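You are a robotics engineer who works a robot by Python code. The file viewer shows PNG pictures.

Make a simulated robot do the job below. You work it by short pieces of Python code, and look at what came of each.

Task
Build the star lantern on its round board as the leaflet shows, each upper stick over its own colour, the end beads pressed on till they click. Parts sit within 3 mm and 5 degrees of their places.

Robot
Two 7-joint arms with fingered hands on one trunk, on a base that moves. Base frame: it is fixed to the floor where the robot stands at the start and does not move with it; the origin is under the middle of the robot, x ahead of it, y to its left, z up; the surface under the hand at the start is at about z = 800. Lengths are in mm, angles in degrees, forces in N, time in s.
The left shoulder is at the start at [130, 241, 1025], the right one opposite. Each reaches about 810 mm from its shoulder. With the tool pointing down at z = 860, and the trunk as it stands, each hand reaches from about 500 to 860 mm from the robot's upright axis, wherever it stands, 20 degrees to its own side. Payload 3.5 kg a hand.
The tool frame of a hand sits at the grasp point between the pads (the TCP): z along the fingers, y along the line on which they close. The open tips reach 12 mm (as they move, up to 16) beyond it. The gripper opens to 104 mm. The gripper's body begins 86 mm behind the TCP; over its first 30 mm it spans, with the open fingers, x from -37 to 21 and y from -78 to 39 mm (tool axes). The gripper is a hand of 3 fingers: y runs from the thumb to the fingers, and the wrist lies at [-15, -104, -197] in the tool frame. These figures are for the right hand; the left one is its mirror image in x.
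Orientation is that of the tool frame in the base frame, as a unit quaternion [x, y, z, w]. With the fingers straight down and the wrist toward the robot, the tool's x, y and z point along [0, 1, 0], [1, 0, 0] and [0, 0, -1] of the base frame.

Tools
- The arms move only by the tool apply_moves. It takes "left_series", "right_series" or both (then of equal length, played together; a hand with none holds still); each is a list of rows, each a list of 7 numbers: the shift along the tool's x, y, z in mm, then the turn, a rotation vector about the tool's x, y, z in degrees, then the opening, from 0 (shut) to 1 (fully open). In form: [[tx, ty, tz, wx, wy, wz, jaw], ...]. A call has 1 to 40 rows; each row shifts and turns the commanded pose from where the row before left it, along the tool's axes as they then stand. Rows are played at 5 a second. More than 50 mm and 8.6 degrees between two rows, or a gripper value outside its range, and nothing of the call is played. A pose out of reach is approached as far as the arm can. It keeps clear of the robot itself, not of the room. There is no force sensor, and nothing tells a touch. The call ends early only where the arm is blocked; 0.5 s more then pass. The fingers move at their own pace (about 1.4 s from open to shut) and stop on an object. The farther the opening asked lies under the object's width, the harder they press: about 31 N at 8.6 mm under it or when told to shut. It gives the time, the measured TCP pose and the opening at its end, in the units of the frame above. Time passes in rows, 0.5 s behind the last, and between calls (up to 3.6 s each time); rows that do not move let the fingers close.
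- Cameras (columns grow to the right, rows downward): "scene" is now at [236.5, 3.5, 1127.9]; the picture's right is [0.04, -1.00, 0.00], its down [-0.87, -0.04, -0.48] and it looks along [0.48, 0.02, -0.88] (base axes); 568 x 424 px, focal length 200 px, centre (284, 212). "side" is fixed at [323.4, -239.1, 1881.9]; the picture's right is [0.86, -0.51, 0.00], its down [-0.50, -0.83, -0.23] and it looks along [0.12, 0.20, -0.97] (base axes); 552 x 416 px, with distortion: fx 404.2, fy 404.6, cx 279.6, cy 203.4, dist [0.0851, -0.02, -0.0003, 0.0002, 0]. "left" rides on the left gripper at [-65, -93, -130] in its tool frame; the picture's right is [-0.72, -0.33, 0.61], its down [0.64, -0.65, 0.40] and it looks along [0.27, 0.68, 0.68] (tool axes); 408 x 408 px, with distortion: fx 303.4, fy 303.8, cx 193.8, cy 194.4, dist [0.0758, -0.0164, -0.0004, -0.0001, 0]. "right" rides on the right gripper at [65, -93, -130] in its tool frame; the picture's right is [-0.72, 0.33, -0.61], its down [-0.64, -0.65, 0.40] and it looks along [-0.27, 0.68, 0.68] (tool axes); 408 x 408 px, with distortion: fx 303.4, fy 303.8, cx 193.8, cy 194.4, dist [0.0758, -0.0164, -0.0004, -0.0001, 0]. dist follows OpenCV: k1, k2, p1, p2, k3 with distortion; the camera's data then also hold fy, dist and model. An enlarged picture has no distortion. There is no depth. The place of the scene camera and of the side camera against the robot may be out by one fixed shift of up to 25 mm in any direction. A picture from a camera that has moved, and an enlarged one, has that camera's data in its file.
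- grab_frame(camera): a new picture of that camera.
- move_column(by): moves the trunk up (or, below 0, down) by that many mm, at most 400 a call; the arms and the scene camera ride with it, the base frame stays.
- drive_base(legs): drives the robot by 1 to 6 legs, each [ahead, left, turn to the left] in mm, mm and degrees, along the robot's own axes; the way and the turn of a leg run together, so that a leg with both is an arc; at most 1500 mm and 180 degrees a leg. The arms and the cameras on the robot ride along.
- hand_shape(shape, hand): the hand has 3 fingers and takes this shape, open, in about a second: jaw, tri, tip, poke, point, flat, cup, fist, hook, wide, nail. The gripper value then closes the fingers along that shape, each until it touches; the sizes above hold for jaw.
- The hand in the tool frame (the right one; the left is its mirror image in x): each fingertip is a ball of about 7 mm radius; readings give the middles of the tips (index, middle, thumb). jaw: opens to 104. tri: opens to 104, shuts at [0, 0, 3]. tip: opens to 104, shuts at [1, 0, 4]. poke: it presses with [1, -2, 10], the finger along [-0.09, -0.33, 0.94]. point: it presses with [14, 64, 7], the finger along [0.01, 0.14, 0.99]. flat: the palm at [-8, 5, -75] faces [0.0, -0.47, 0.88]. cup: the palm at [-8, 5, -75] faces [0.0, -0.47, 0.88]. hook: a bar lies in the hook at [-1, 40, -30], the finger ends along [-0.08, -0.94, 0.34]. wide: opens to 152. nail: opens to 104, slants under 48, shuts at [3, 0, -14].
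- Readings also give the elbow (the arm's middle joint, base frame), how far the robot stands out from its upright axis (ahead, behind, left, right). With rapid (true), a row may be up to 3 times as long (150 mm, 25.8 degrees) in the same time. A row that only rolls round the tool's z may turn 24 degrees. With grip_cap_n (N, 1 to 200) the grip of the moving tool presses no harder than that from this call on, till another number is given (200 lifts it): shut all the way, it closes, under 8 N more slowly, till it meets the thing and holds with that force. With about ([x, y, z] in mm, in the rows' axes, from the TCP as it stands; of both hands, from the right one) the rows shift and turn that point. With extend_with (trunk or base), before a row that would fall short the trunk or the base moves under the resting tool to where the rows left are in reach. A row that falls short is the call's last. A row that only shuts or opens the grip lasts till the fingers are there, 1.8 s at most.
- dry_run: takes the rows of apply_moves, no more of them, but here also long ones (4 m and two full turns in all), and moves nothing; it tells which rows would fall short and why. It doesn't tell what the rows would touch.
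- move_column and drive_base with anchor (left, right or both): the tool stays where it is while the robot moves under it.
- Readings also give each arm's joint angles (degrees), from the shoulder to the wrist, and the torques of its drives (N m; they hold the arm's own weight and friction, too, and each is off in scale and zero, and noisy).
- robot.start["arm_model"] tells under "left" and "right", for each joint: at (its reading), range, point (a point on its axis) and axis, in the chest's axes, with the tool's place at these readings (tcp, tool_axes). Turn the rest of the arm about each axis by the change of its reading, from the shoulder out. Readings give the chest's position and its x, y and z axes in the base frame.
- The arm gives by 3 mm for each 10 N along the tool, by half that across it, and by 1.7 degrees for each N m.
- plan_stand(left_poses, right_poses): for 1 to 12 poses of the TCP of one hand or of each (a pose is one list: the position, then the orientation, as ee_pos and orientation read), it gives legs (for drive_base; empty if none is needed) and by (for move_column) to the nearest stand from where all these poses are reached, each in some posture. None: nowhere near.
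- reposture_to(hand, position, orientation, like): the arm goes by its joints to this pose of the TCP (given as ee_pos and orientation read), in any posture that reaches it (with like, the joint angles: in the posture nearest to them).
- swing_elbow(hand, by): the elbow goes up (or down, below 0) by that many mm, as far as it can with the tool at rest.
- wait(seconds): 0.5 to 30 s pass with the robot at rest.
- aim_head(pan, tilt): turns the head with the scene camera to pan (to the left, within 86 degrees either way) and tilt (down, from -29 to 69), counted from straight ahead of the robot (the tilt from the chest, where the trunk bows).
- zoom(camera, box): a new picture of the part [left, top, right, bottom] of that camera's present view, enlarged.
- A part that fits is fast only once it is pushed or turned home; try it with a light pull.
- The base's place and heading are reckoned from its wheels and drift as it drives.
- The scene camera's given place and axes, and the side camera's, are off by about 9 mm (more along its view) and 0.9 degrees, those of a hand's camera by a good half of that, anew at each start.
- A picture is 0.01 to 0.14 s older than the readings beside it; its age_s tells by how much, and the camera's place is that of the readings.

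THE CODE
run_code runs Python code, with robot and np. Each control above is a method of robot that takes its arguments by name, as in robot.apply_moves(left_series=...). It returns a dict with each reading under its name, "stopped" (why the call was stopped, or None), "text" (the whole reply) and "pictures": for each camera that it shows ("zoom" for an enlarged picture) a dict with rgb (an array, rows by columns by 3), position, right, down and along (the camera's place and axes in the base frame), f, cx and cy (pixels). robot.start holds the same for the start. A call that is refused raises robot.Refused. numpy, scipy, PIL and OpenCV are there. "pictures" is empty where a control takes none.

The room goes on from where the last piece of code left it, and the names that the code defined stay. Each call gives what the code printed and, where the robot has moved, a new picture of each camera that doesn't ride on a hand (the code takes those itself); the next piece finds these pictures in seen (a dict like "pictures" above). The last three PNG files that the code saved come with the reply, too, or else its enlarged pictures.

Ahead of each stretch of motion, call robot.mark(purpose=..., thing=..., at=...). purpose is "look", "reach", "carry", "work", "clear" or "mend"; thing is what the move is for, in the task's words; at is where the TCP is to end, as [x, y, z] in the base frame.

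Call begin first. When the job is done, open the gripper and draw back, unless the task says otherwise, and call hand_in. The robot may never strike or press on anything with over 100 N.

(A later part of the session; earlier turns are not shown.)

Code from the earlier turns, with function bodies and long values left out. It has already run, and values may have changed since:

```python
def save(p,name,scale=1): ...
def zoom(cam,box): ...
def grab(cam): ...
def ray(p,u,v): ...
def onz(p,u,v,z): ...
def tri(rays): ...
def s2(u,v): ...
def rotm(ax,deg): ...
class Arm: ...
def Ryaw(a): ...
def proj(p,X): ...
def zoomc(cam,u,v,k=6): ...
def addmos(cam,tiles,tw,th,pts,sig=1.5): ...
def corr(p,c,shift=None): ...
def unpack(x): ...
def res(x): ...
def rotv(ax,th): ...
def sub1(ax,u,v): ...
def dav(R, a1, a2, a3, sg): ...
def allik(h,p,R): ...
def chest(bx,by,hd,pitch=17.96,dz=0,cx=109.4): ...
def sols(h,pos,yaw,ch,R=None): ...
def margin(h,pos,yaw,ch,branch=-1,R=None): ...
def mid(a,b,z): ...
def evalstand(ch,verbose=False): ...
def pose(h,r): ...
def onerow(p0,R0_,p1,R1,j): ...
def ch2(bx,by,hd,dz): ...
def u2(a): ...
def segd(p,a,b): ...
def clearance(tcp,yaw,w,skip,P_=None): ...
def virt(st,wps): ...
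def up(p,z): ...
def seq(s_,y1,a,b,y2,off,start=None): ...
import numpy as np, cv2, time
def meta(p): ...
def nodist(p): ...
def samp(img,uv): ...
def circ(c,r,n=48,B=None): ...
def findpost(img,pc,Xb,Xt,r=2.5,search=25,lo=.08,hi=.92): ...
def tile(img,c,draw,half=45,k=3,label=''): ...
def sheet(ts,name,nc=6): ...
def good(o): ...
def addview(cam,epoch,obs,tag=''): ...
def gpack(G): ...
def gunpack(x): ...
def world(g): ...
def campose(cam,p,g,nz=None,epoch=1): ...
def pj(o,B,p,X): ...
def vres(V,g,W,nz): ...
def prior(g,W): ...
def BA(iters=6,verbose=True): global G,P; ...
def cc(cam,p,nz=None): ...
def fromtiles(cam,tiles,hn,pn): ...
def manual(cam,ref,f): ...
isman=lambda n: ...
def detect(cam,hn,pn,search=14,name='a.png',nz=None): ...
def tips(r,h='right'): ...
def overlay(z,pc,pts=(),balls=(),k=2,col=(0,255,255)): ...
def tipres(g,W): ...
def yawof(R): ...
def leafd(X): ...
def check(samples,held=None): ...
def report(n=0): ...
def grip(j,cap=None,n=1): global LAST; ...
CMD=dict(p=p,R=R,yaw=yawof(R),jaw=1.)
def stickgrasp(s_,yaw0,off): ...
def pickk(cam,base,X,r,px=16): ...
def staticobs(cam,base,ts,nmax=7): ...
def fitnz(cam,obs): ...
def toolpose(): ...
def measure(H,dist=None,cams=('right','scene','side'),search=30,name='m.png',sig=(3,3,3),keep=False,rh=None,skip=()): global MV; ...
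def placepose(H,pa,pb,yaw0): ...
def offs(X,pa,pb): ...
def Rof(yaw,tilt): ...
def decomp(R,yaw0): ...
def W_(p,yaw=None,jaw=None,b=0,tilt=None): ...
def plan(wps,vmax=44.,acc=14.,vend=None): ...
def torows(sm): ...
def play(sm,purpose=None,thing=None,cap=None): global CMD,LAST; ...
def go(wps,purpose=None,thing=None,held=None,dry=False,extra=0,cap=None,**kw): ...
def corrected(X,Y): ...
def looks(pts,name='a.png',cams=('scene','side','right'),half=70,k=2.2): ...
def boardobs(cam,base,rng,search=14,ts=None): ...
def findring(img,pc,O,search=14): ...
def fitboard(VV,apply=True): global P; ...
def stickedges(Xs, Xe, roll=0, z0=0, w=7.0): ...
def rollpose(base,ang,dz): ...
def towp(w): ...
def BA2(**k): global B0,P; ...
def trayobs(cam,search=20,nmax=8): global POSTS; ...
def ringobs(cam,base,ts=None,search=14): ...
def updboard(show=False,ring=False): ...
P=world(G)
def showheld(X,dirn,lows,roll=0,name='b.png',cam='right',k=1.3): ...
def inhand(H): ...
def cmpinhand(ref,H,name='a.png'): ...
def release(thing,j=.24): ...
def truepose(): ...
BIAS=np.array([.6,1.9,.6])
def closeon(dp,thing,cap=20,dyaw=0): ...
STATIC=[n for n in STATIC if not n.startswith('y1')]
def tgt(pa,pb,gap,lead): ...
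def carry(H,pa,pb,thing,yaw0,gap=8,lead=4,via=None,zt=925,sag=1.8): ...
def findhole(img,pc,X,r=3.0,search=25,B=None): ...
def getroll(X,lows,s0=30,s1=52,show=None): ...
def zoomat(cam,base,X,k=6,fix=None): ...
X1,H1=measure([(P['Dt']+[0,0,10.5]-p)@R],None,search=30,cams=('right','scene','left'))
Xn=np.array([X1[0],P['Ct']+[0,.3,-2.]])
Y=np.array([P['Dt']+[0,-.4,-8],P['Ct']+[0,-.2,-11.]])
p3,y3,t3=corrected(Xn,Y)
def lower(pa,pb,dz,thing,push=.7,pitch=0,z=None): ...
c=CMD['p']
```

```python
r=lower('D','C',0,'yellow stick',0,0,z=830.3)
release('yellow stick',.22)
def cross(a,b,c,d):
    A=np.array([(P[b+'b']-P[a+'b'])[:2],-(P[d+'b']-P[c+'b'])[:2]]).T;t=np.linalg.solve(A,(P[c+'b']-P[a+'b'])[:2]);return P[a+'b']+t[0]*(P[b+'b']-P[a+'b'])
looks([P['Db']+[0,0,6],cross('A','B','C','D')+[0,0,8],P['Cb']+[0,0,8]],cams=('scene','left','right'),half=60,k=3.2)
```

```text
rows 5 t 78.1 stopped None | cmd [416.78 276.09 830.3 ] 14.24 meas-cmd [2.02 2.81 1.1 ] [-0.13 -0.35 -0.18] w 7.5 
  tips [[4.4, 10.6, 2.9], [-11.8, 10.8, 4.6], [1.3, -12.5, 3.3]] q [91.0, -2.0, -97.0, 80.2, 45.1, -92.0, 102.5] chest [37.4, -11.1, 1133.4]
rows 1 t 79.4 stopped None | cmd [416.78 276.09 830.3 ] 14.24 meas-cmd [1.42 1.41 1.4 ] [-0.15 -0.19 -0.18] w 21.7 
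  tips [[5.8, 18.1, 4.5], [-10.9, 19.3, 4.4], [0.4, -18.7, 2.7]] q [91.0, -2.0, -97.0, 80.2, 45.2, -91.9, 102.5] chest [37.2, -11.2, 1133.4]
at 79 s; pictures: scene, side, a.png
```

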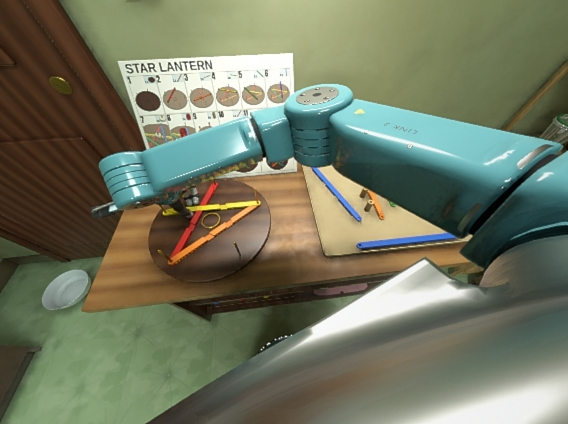

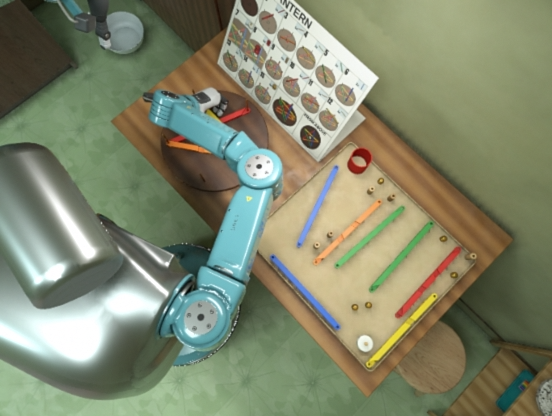

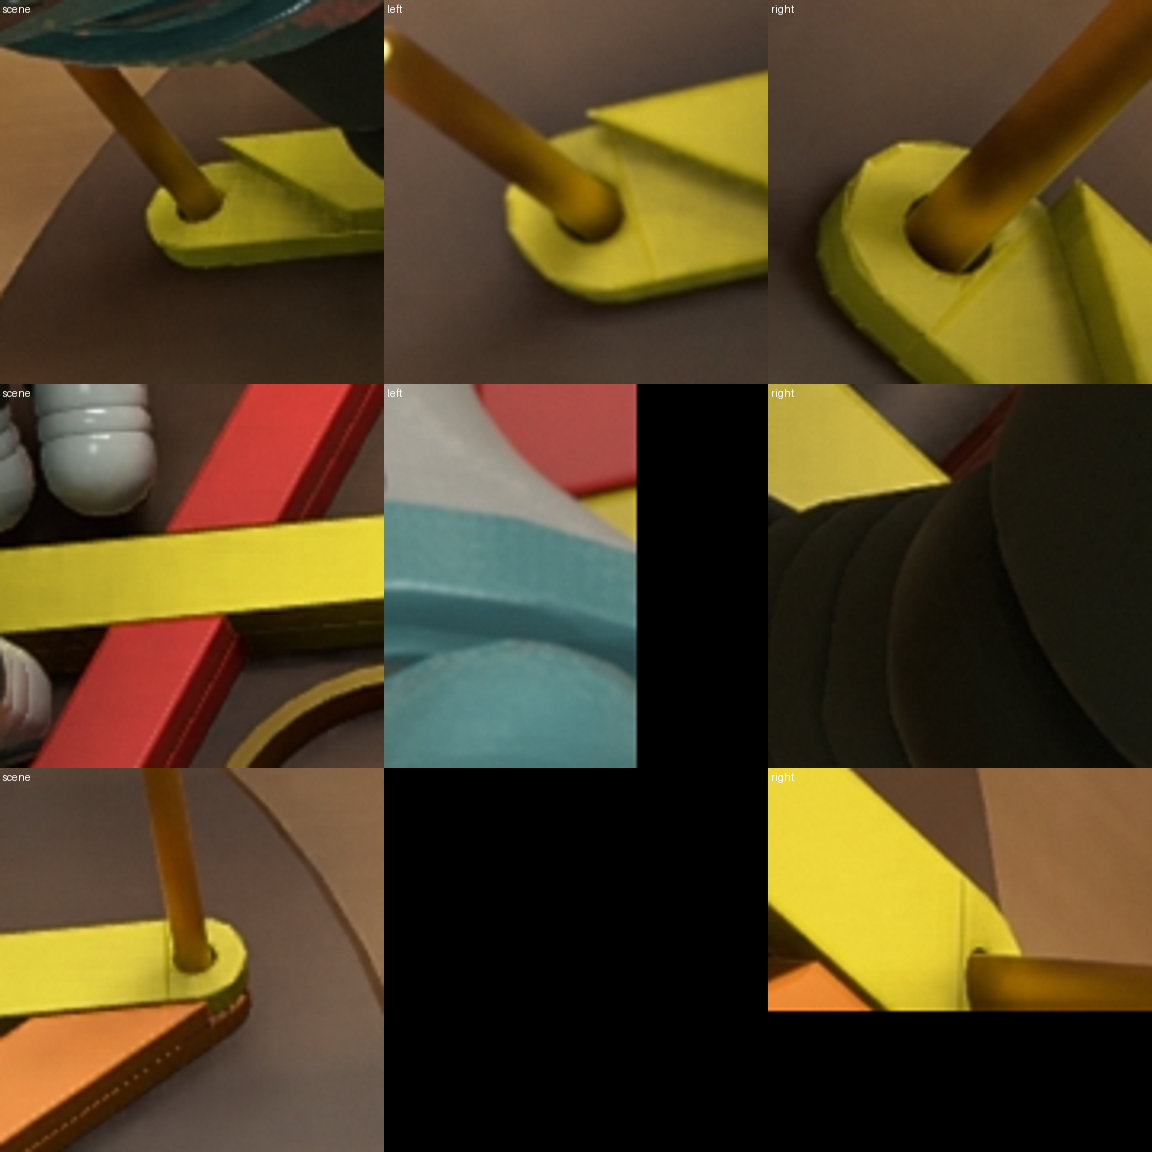

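```python
GONE=['r1','o2','y1']
def approach(s_,yaw0,thing,off=52,via=None,jaw=.25,zt=915):
    gp,gy=stickgrasp(s_,yaw0,off);print(gp,gy,clearance(gp,gy,jaw*104,GONE+[s_]))
    c=CMD['p'];g=gp-BIAS
    go([W_(up(c,zt),tilt=[0,0],b=45)]+(via or [])+[W_(up(g,zt),gy,jaw,b=70),W_(up(g,818),gy,jaw)],'reach',thing,vend=6)
    tp,tR=truepose();d=up(gp,817.5)-tp;print('to go',d,'tool',d@tR,'yaw err',(yawof(tR)-gy+180)%360-180)
    return d-(d@tR[:,0])*tR[:,0]*(1 if abs(d@tR[:,0])<2.5 else 0)
BIAS=np.array([.9,1.0,.6])
d=approach('g2',105,'green stick')
```

```text
[ 595.5 -333.5  804.5] 104.44488012478422 (np.float64(56.3), 't', 'r2')
rows 23 t 84.3 stopped None | cmd [ 594.58 -334.5   818.  ] 104.44 meas-cmd [ 2.22  1.1  -1.2 ] [ 0.23  0.03 -0.08] w 25.8 
  tips [[5.9, 19.2, 4.1], [-10.6, 20.2, 4.4], [0.7, -21.5, 3.4]] q [84.9, 87.2, -97.5, 64.7, 138.0, -76.7, -108.6] chest [38.8, -11.4, 1131.5]
static ['g2n', 'g1n', 'g2f', 's3', 'o1n', 's4', 'b1n'] [-0.09 -0.24  0.6   0.1   0.08 -0.02] 0.3 true [ 596.71 -333.64  817.4 ] true-cmd [ 2.13  0.86 -0.6 ]
to go [-1.2  0.1  0.1] tool [ 1.2  0.4 -0.1] yaw err -0.1049004022361828
at 84 s; pictures: scene, side, 1282_zoom.png, 1283_zoom.png, 1284_zoom.png
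```

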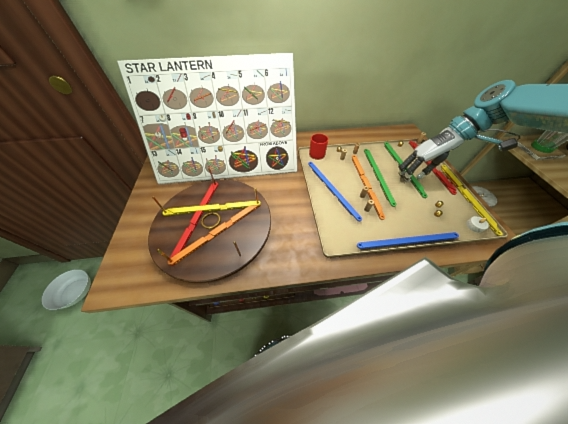

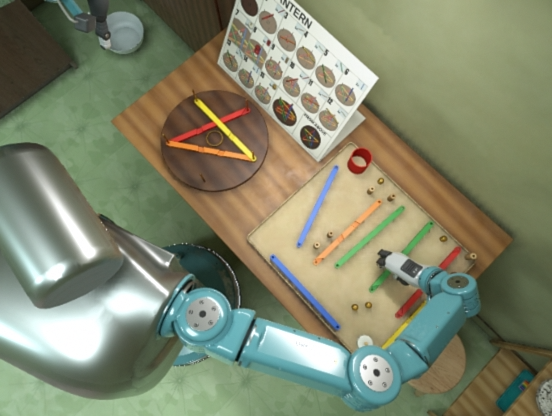

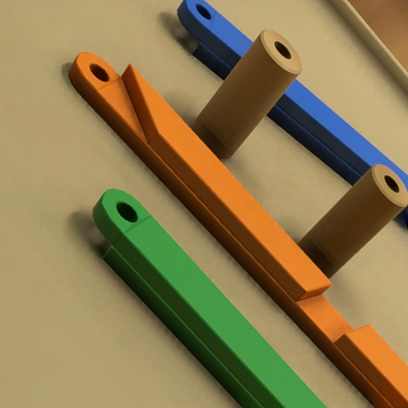

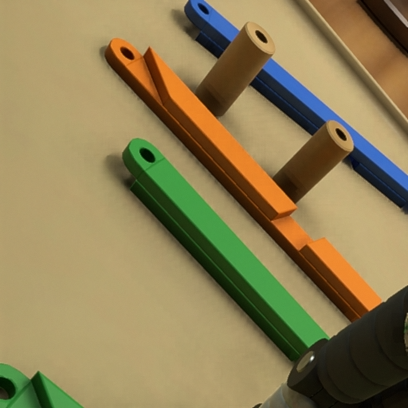

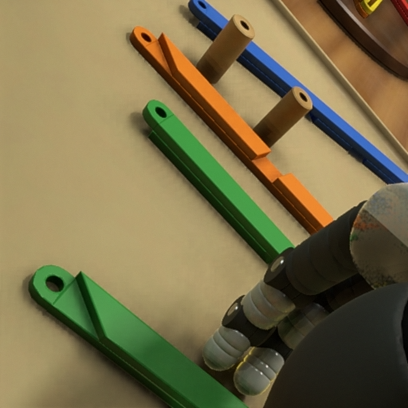

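```python
def take(s_,d,thing,near,cap=22):
    global STATIC
    STATIC=[n for n in STATIC if not n.startswith(s_)];GONE.append(s_)
    closeon(d,thing,cap=cap)
    far='f' if near=='n' else 'n'
    p,R=toolpose();H=(np.array([P[s_+near],P[s_+far]])-p)@R;H[:,1]=0
    return measure(H,237.8,search=55)
X,H=take('g2',d,'green stick','n')
VV,x=updboard()
```

```text
rows 2 t 85.8 stopped None | cmd [ 594.47 -334.07  818.1 ] 104.44 meas-cmd [ 1.63  2.67 -0.9 ] [ 0.11  0.01 -0.08] w 8.4 
  tips [[4.1, 11.2, 4.6], [-11.0, 10.8, 4.0], [0.2, -11.9, 3.1]] q [84.9, 87.3, -97.5, 65.0, 137.8, -76.6, -108.4] chest [38.9, -11.4, 1131.4]
  right ['A', 'g1n', 's3', 'o1n', 's4', 'b1n', 'h0', 'h1'] max 1.0 [ 0.19 -1.04  0.    0.02  0.01 -0.04]
  scene ['A', 'B', 'C', 'D', 'E', 'r2n', 'y2f', 'g1n', 's3', 'o1f', 'o1n', 's2', 'h0', 'h1'] max 1.3 [ 0.14  0.02 -0.05  0.    0.03  0.01]
  side ['A', 'B', 'C', 'D', 'E', 'h0', 'h1'] max 2.7 [0. 0. 0. 0. 0. 0.]
  world [[530.98, -350.21, 809.89], [761.19, -290.87, 814.7]] sd [[0.11, 0.15, 0.23], [0.14, 0.16, 0.24]] 
  tool [[67.68, -1.08, 7.3], [-170.05, -0.52, 2.53]]
[['A', 'B', 'C', 'D', 'E'], ['A', 'B', 'C', 'D', 'E', 'r2n', 'y2f', 'g1n', 's3', 'o1f', 'o1n', 's2', 's4']]
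board shift [-0.05  0.1  -0.04] sd [0.1  0.24 0.04] max 0.9 [array([ 0., -0., -0., -0., -0.,  0.]), array([-0.09,  0.1 , -0.07,  0.02,  0.  , -0.  ])]
at 86 s; pictures: scene, side, m.png
```

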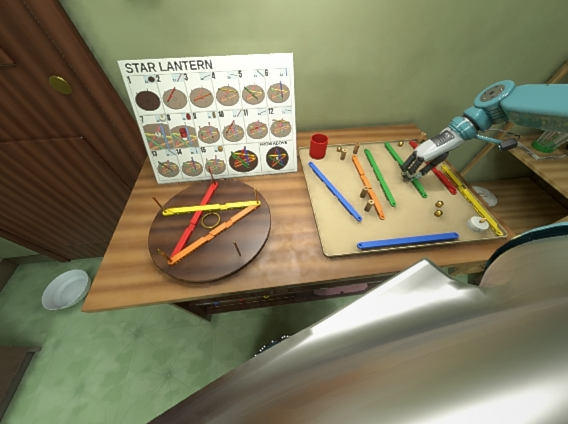

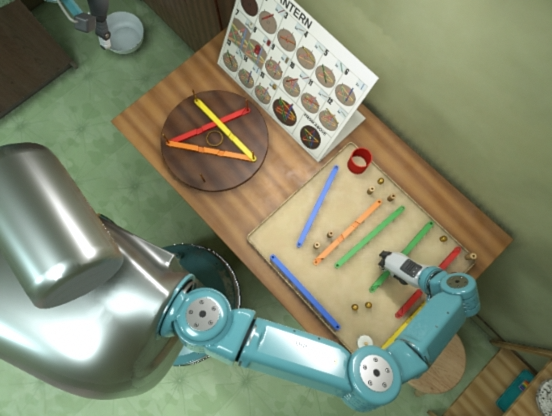

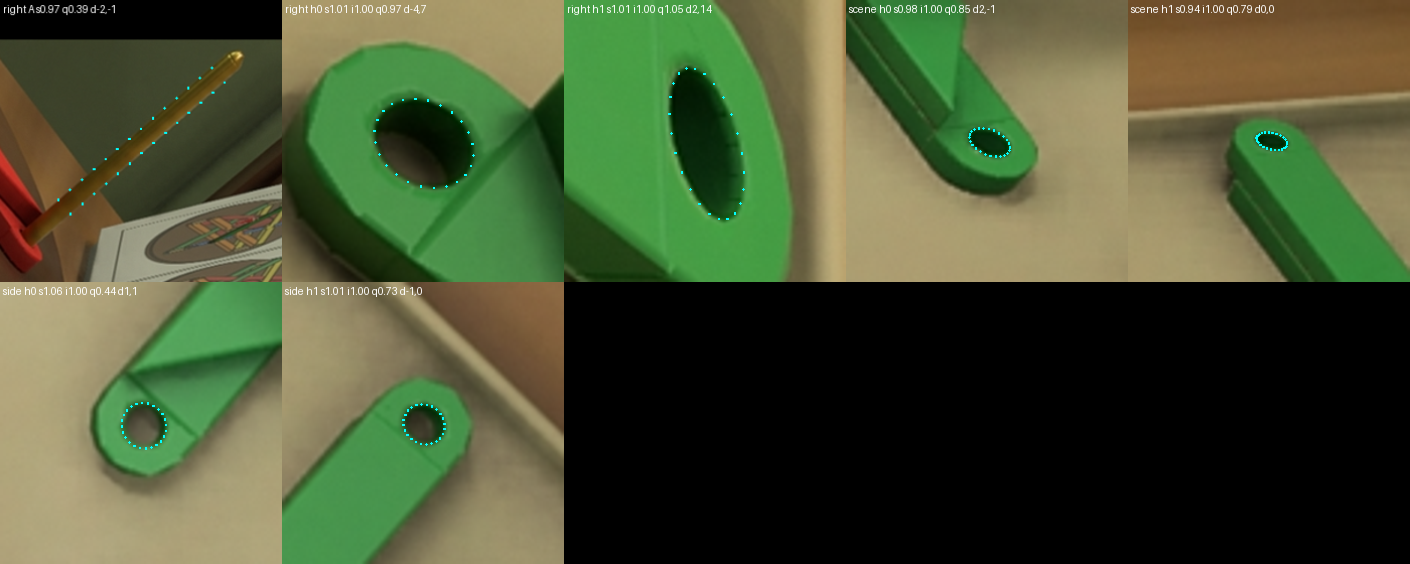

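```python
H=carry(H,'E','D','green stick',156,gap=9,lead=5,sag=2.3)
X,H=measure(H,237.8,search=55,cams=('right','scene','side','left'),sig=(3,5,8));e=offs(X,'E','D')
rl,ax=getroll(X,(1,0),30,50)
```

```text
[333.2 186.  905.8] 155.34559601121862 [-0.1  0. ]
rows 21 t 90.5 stopped None | cmd [333.16 186.   905.82] 155.35 meas-cmd [1.74 1.4  0.18] [ 0.16  0.03 -0.25] w 7.8 
  tips [[4.1, 11.2, 4.6], [-11.0, 10.8, 4.0], [0.2, -11.9, 3.1]] q [96.3, 21.2, -88.2, 92.5, 116.0, -68.3, -57.8] chest [38.0, -11.9, 1132.0]
  right ['D', 'E', 'h0', 'h1'] max 1.8 [ 0.9   1.15 -0.24  0.    0.17 -0.04]
  scene ['A', 'B', 'C', 'D', 'E', 'b2f', 'b1n', 's4', 's3', 'o1n', 's1', 'g1n', 'h0', 'h1'] max 1.4 [-0.12  0.29 -0.09 -0.01  0.01 -0.01]
  side ['B', 'C', 'E', 'h0', 'h1'] max 1.8 [-0. -0. -0. -0.  0.  0.]
  left ['A', 'D', 'h1'] max 1.7 [-0.29  0.25 -0.15 -0.02 -0.07  0.03]
  world [[306.02, 127.43, 901.36], [412.81, 339.79, 896.92]] sd [[0.14, 0.13, 0.42], [0.09, 0.15, 0.4]] 
  tool [[67.98, 1.19, 4.42], [-169.61, -6.05, 8.8]]
hole - post tip [[-1.41, 0.69, 21.15], [6.4, -3.12, 16.72]]
roll -0.7 lateral 0.23 axis [ 0.5  0.9 -0. ]
at 91 s; pictures: scene, side, m.png
```

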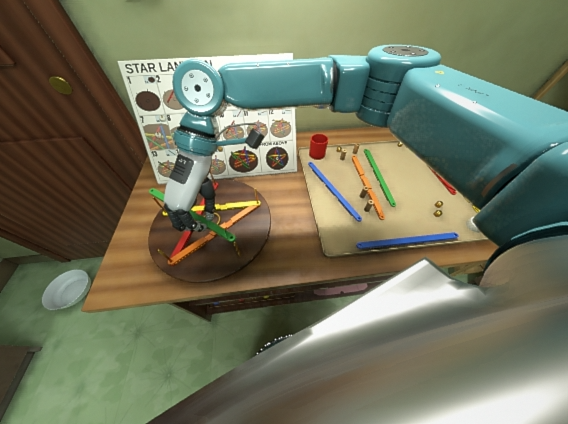

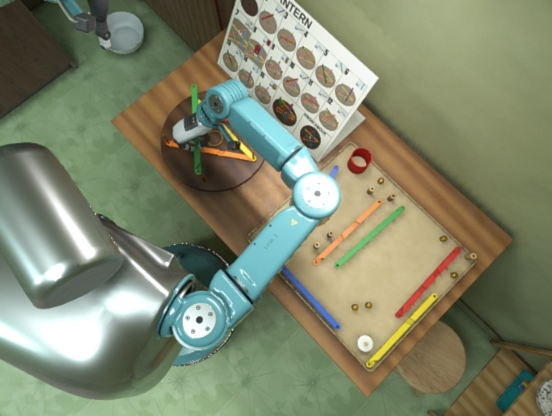

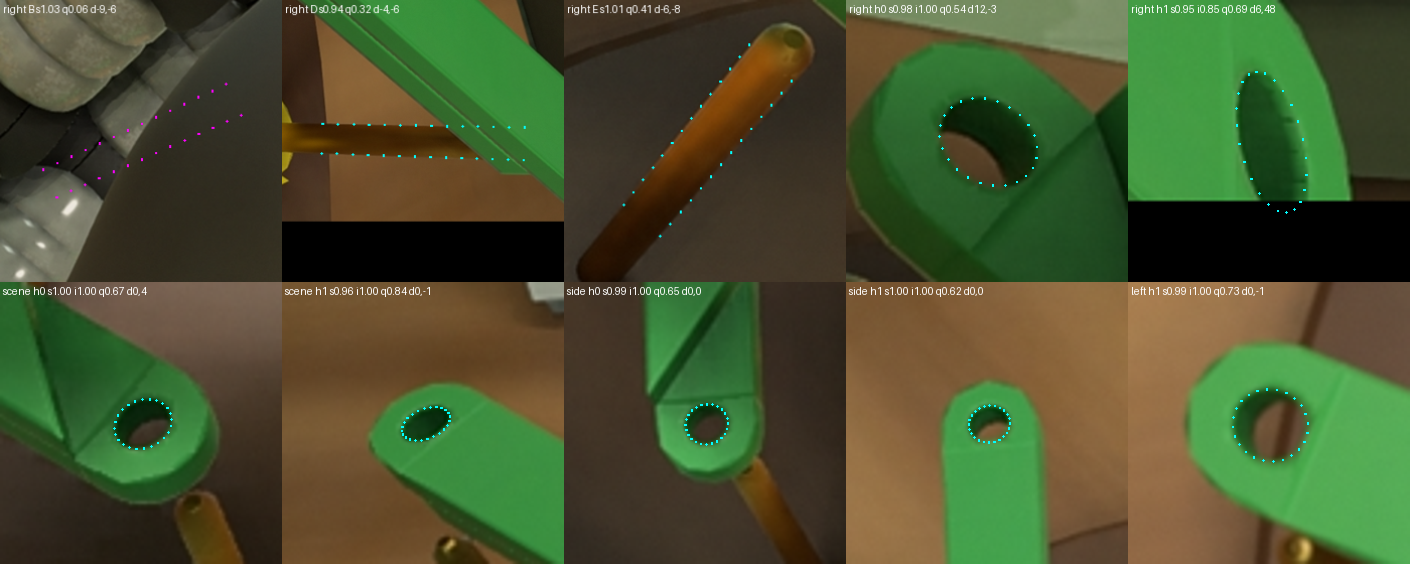

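```python
ALLC=('right','scene','side','left')
p2,y2,t2=corrected(X,tgt('E','D',2.5,5));print(p2-CMD['p'],y2,t2)
r=go([W_(p2,y2,tilt=t2)],'carry','green stick',acc=5,vmax=7)
X,H=measure(H,237.8,search=30,cams=ALLC);e=offs(X,'E','D')
```

```text
[-0.8  0.4 -7.6] 157.44141896700438 [-0.2  0.1]
rows 3 t 91.5 stopped None | cmd [332.37 186.36 898.21] 157.44 meas-cmd [1.33 0.54 1.89] [ 0.28 -0.02 -0.03] w 7.8 
  tips [[4.1, 11.2, 4.6], [-11.0, 10.8, 4.0], [0.2, -11.9, 3.1]] q [95.3, 20.3, -88.3, 91.3, 116.0, -69.3, -60.4] chest [38.0, -12.0, 1132.0]
  right ['D', 'E', 'h0', 'h1'] max 1.1 [ 0.01  0.87 -0.42 -0.04  0.05  0.  ]
  scene ['B', 'C', 'E', 'b2f', 'b1n', 's4', 's3', 'o1n', 's1', 'g1n', 'h0', 'h1'] max 1.6 [-0.02  0.14  0.05  0.    0.02  0.  ]
  side ['B', 'C', 'E', 'h0', 'h1'] max 1.8 [ 0.  0.  0.  0. -0.  0.]
  left ['A', 'h1'] max 0.6 [-0.09 -0.02  0.18  0.03  0.02 -0.04]
  world [[306.79, 126.7, 894.0], [404.89, 343.23, 889.57]] sd [[0.14, 0.12, 0.42], [0.09, 0.15, 0.4]] 
  tool [[66.73, 1.39, 5.68], [-170.87, -6.03, 10.12]]
hole - post tip [[-0.65, -0.03, 13.79], [-1.51, 0.31, 9.36]]
at 92 s; pictures: scene, side, m.png
```

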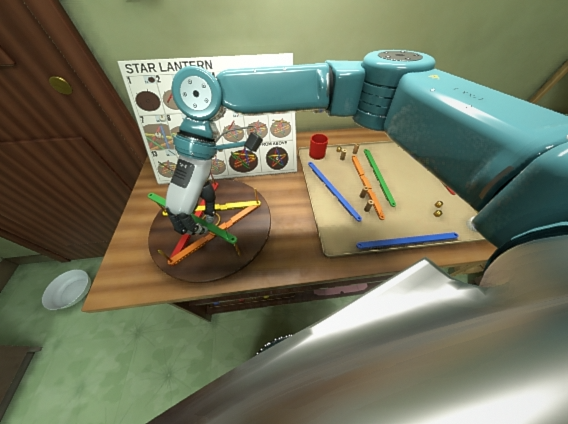

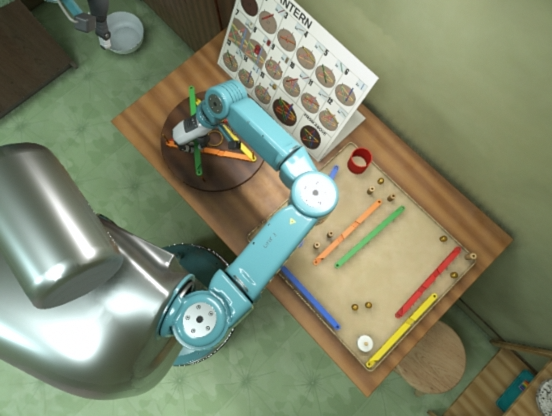

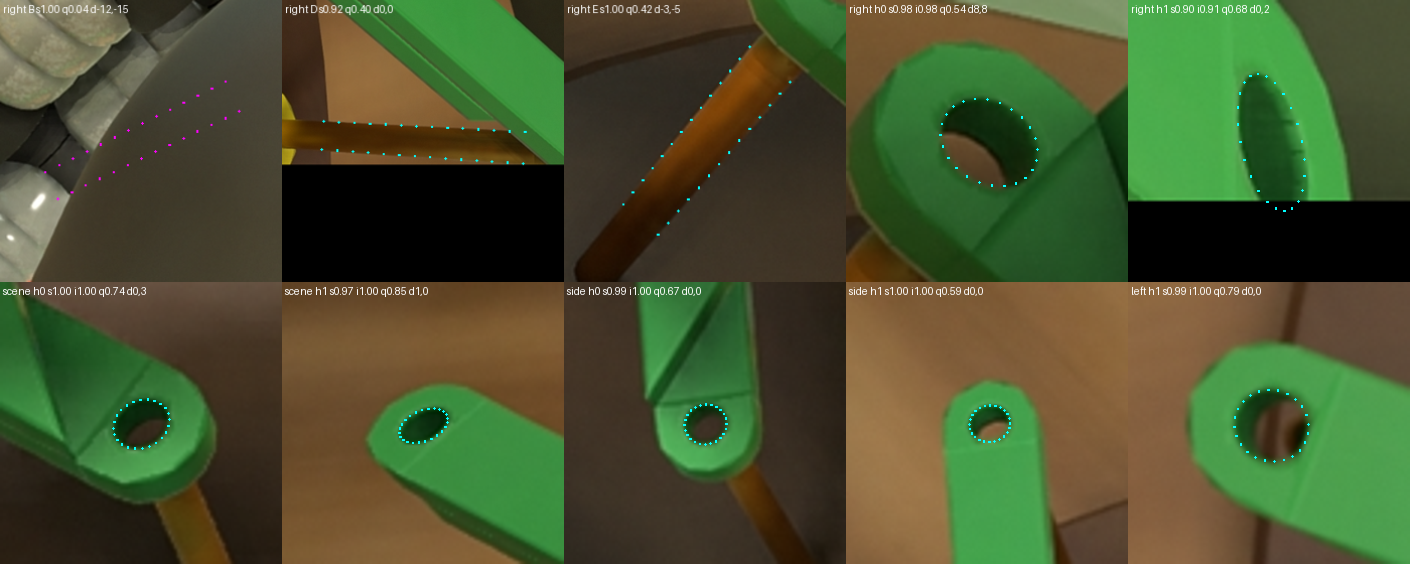

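```python
def thread(X,pa,pb,thing,depth=21,lead=5):
    Y=tgt(pa,pb,0,lead);Y[:,2]+=X[1,2]-Y[1,2]-1
    p2,y2,t2=corrected(X,Y);print(p2-CMD['p'],y2,t2)
    dz=Y[0,2]-(P['At'][2]+13-depth)
    return go([W_(p2,y2,tilt=t2),W_(p2-[0,0,dz],y2,tilt=t2)],'carry',thing,acc=2.5,vmax=4.5)
thread(X,'E','D','green stick')
looks([P['Et']-[0,0,8],P['Dt']-[0,0,13]],cams=ALLC,half=55,k=3.5)
```

```text
[ 0.9 -0.  -0.6] 157.2173665891615 [-0.3  0.1]
rows 7 t 93.2 stopped None | cmd [333.27 186.33 876.26] 157.22 meas-cmd [0.73 0.77 0.14] [ 0.41 -0.08  0.04] w 7.6 
  tips [[4.1, 11.2, 4.6], [-10.7, 11.4, 3.0], [-0.6, -11.8, 2.6]] q [92.8, 20.2, -89.1, 90.5, 114.2, -68.1, -61.8] chest [38.0, -11.9, 1132.0]
at 93 s; pictures: scene, side, a.png
```

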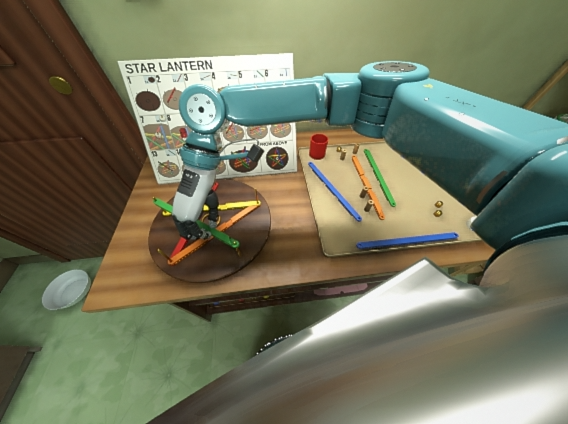

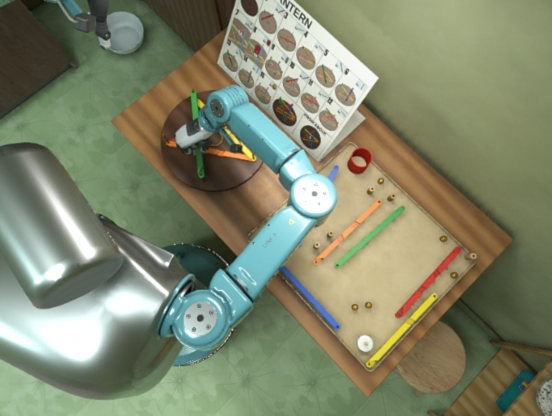

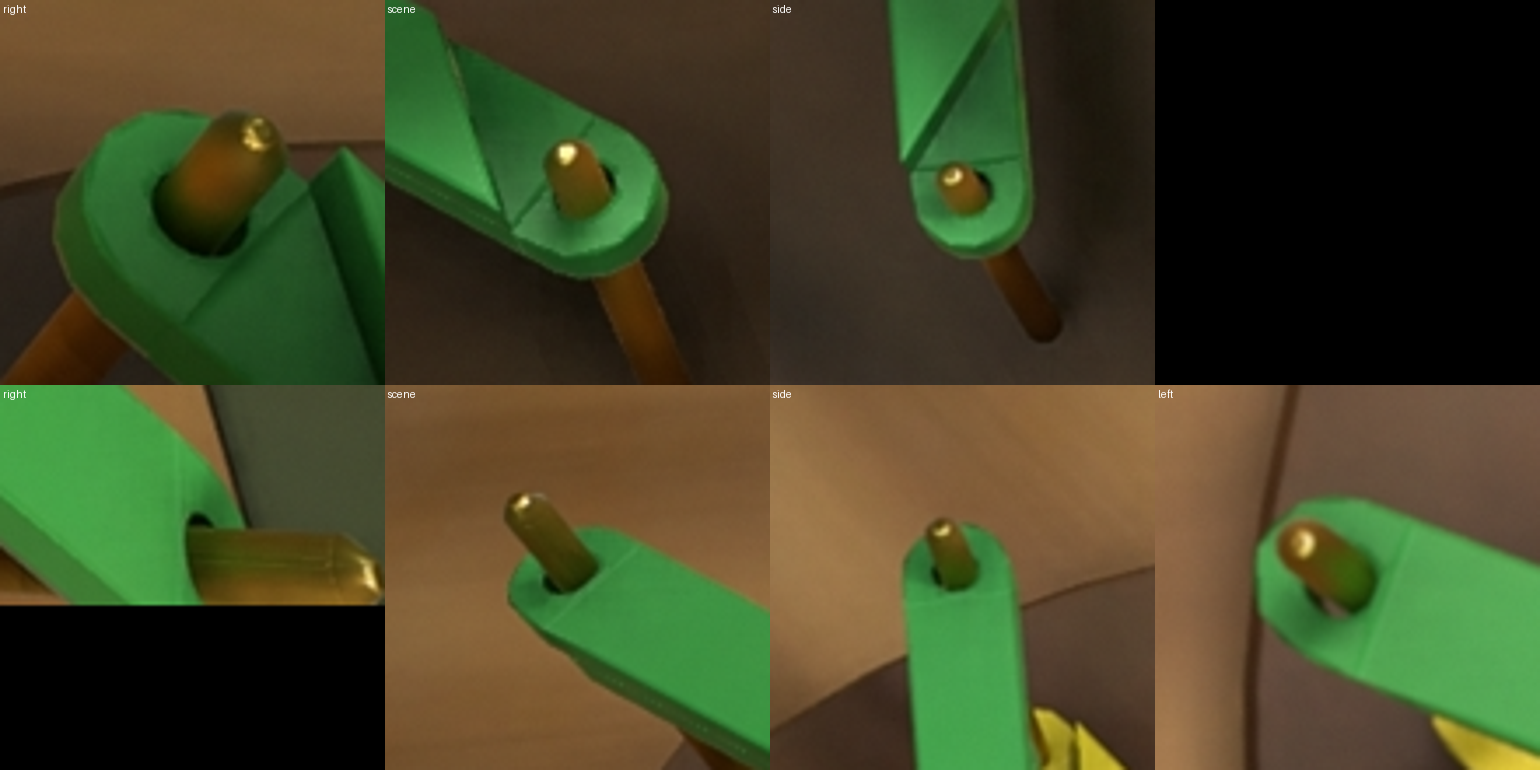

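```python
lower('E','D',24,'green stick',.4,0)
looks([P['Et']-[0,0,32],P['Dt']-[0,0,37]],cams=ALLC,half=55,k=3.5)
```

```text
rows 6 t 94.7 stopped None | cmd [333.44 186.69 852.26] 157.22 meas-cmd [1.56 1.41 0.54] [ 0.41 -0.08  0.04] w 7.6 
  tips [[4.1, 11.2, 4.6], [-10.7, 11.4, 3.0], [-0.6, -11.8, 2.6]] q [91.2, 19.9, -91.2, 89.4, 113.4, -66.0, -63.8] chest [38.0, -11.9, 1131.8]
at 95 s; pictures: scene, side, a.png
```

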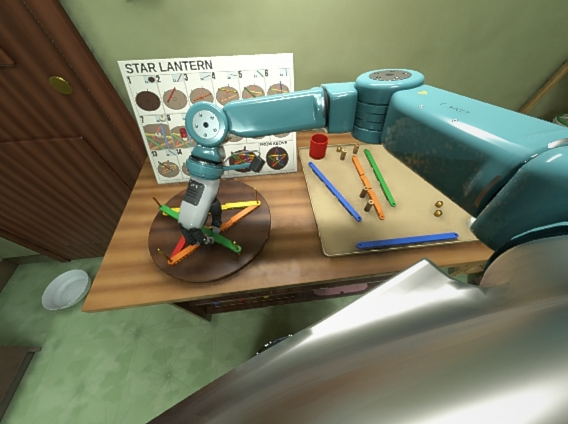

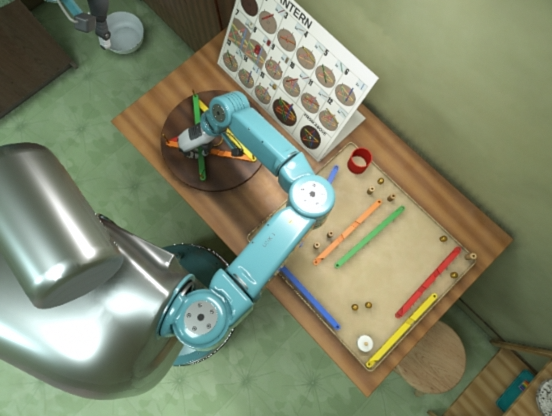

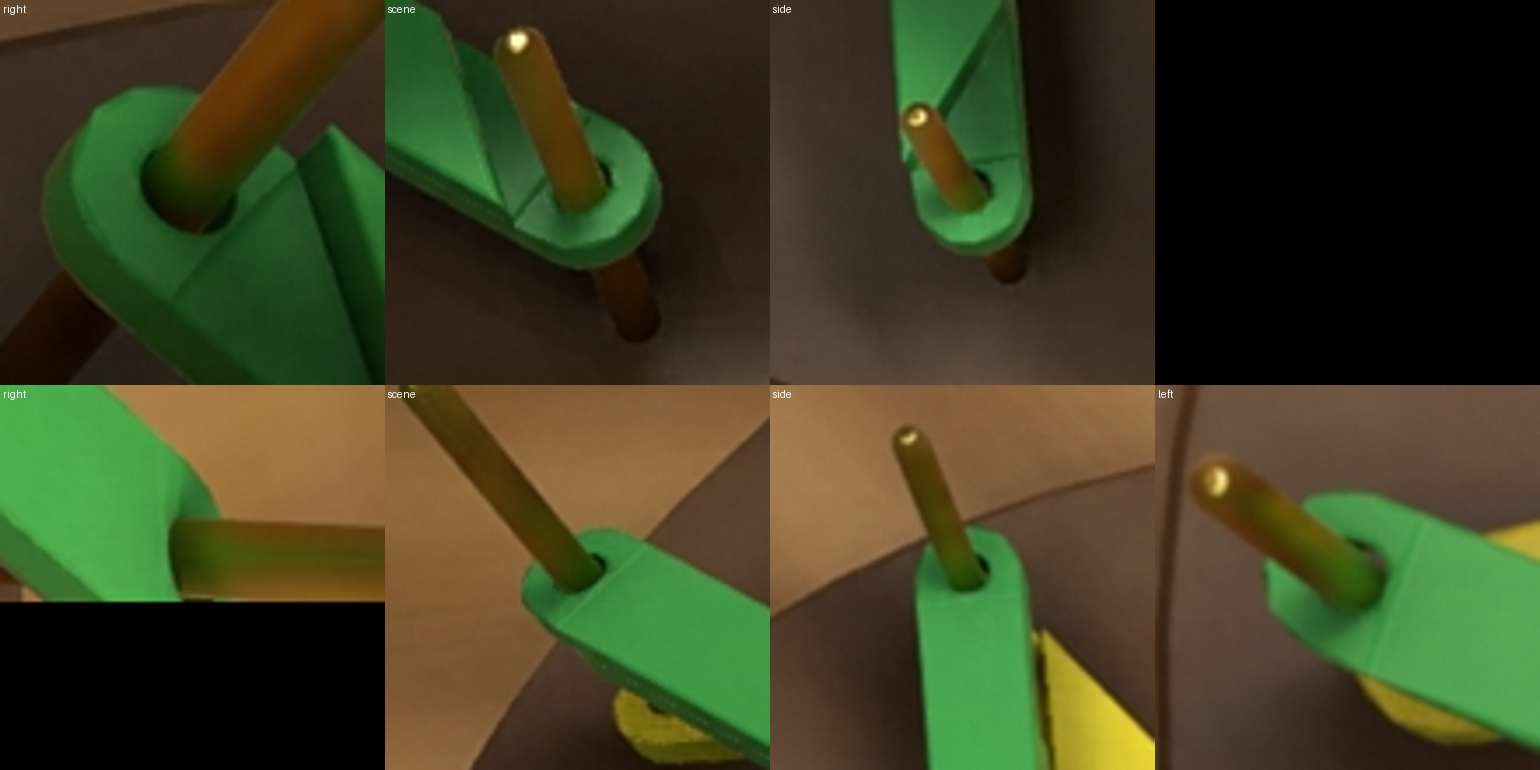

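```python
c=CMD['p']+[-.7,.2,0]
r=go([W_(c+[0,0,-2],b=2),W_(up(c,830.0))],'carry','green stick',acc=3,vmax=6)
release('green stick',.22)
looks([P['Eb']+[0,0,6],cross('A','B','D','E')+[0,0,8],P['Db']+[0,0,8]],cams=ALLC,half=60,k=3.2)
```

```text
rows 6 t 96.2 stopped None | cmd [332.74 186.89 830.  ] 157.22 meas-cmd [1.56 1.51 2.9 ] [ 0.47 -0.17  0.04] w 7.6 
  tips [[3.4, 11.4, 3.9], [-10.5, 9.4, 3.3], [-0.6, -11.8, 2.6]] q [88.8, 19.4, -91.9, 88.2, 111.8, -64.8, -65.2] chest [37.8, -12.1, 1131.9]
rows 1 t 97.5 stopped None | cmd [332.74 186.89 830.  ] 157.22 meas-cmd [ 0.96  1.41 -0.8 ] [ 0.41 -0.08  0.04] w 23.2 
  tips [[5.1, 18.4, 3.5], [-11.2, 18.5, 3.7], [0.6, -20.1, 3.2]] q [88.7, 19.4, -92.0, 88.1, 111.7, -64.8, -65.3] chest [38.0, -11.9, 1131.8]
at 98 s; pictures: scene, side, a.png
```

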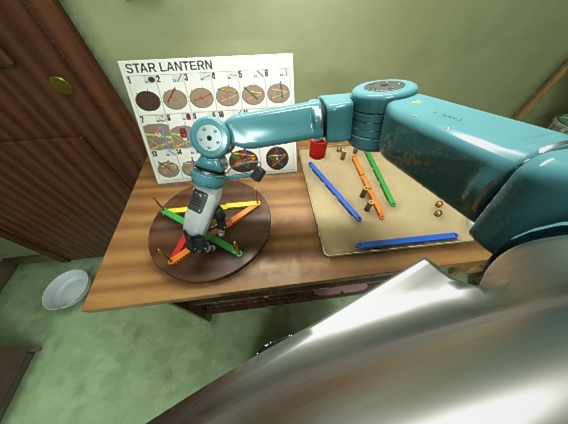

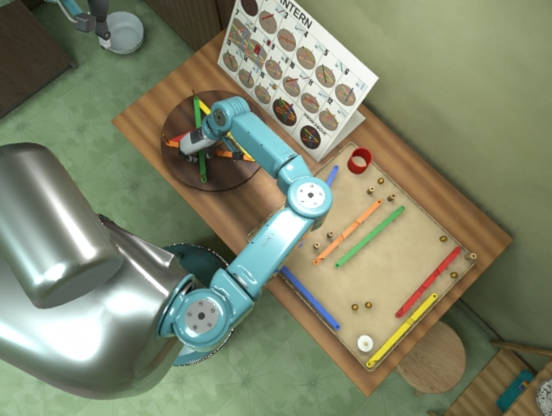

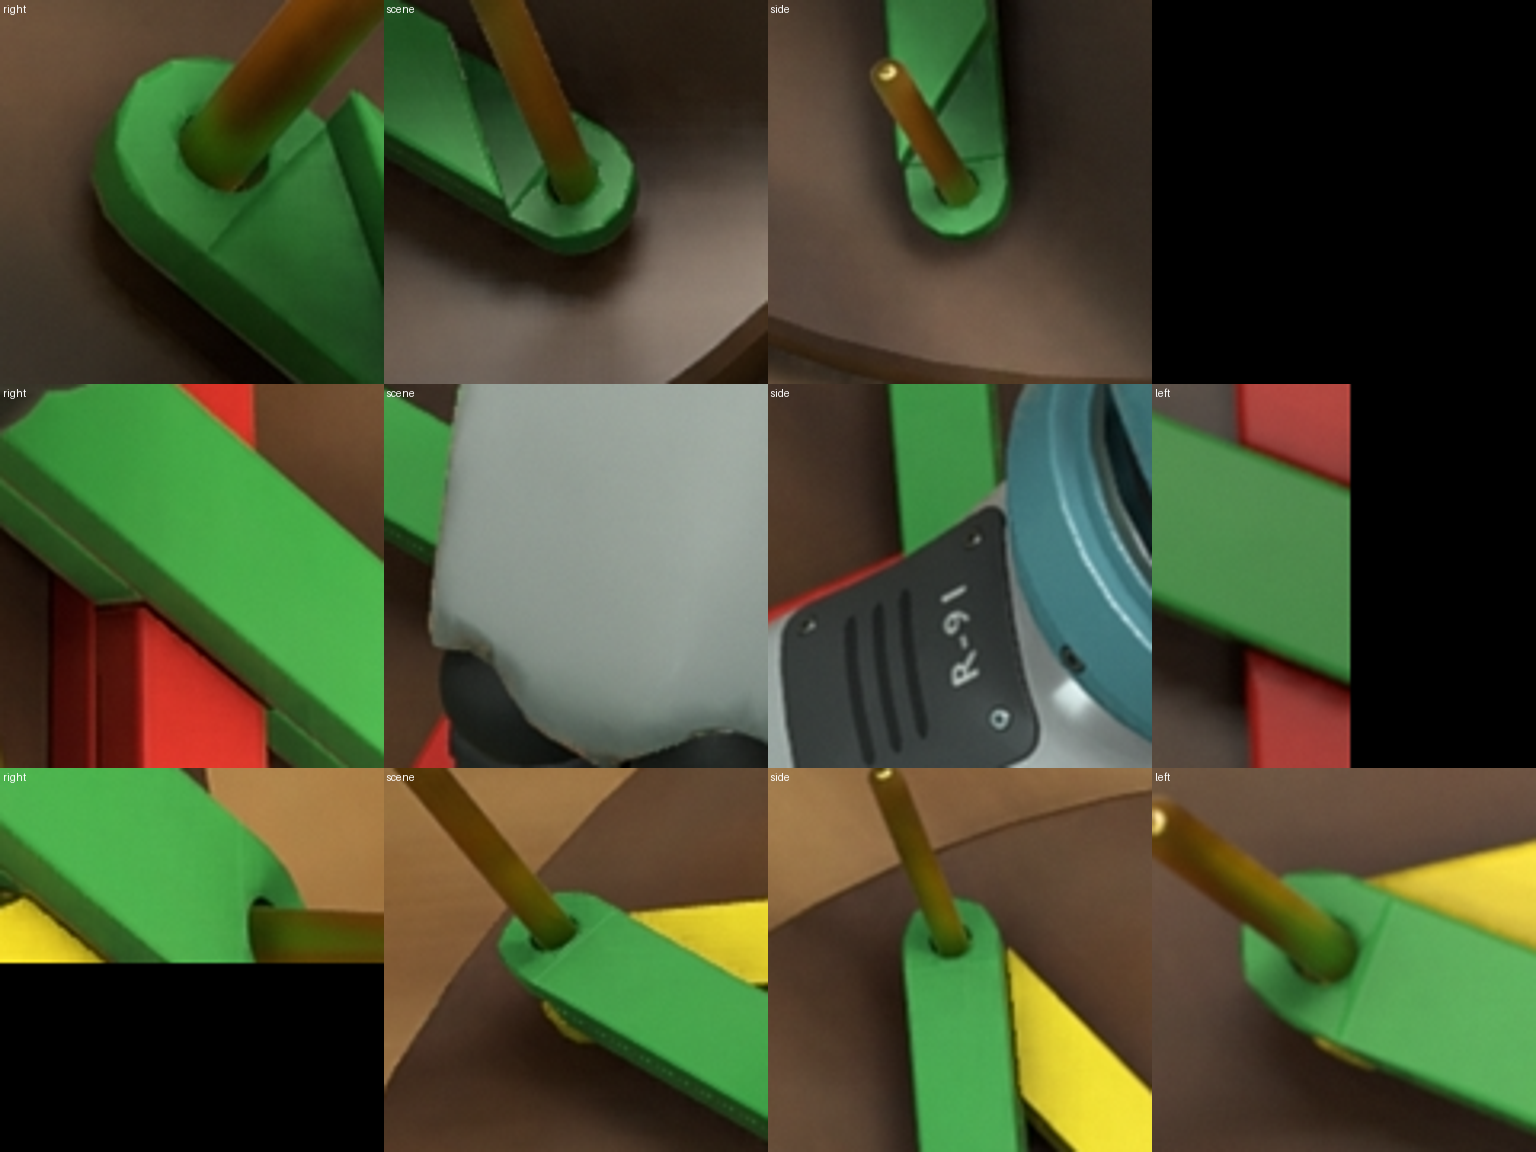

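```python
b=grab('right');z=zoomat('right',b,cross('A','B','D','E')+[0,0,10],k=4);save(z,'a.png',2.5)
z=zoomat('right',b,P['Db']+(P['Eb']-P['Db'])*.08+[0,0,10],k=4);save(z,'b.png',2.5)
bs=grab('scene');z=zoomat('scene',bs,cross('B','C','D','E')+[0,0,10],k=6);save(z,'c.png',2.2)
```

```text
at 98 s; pictures: a.png, b.png, c.png
```

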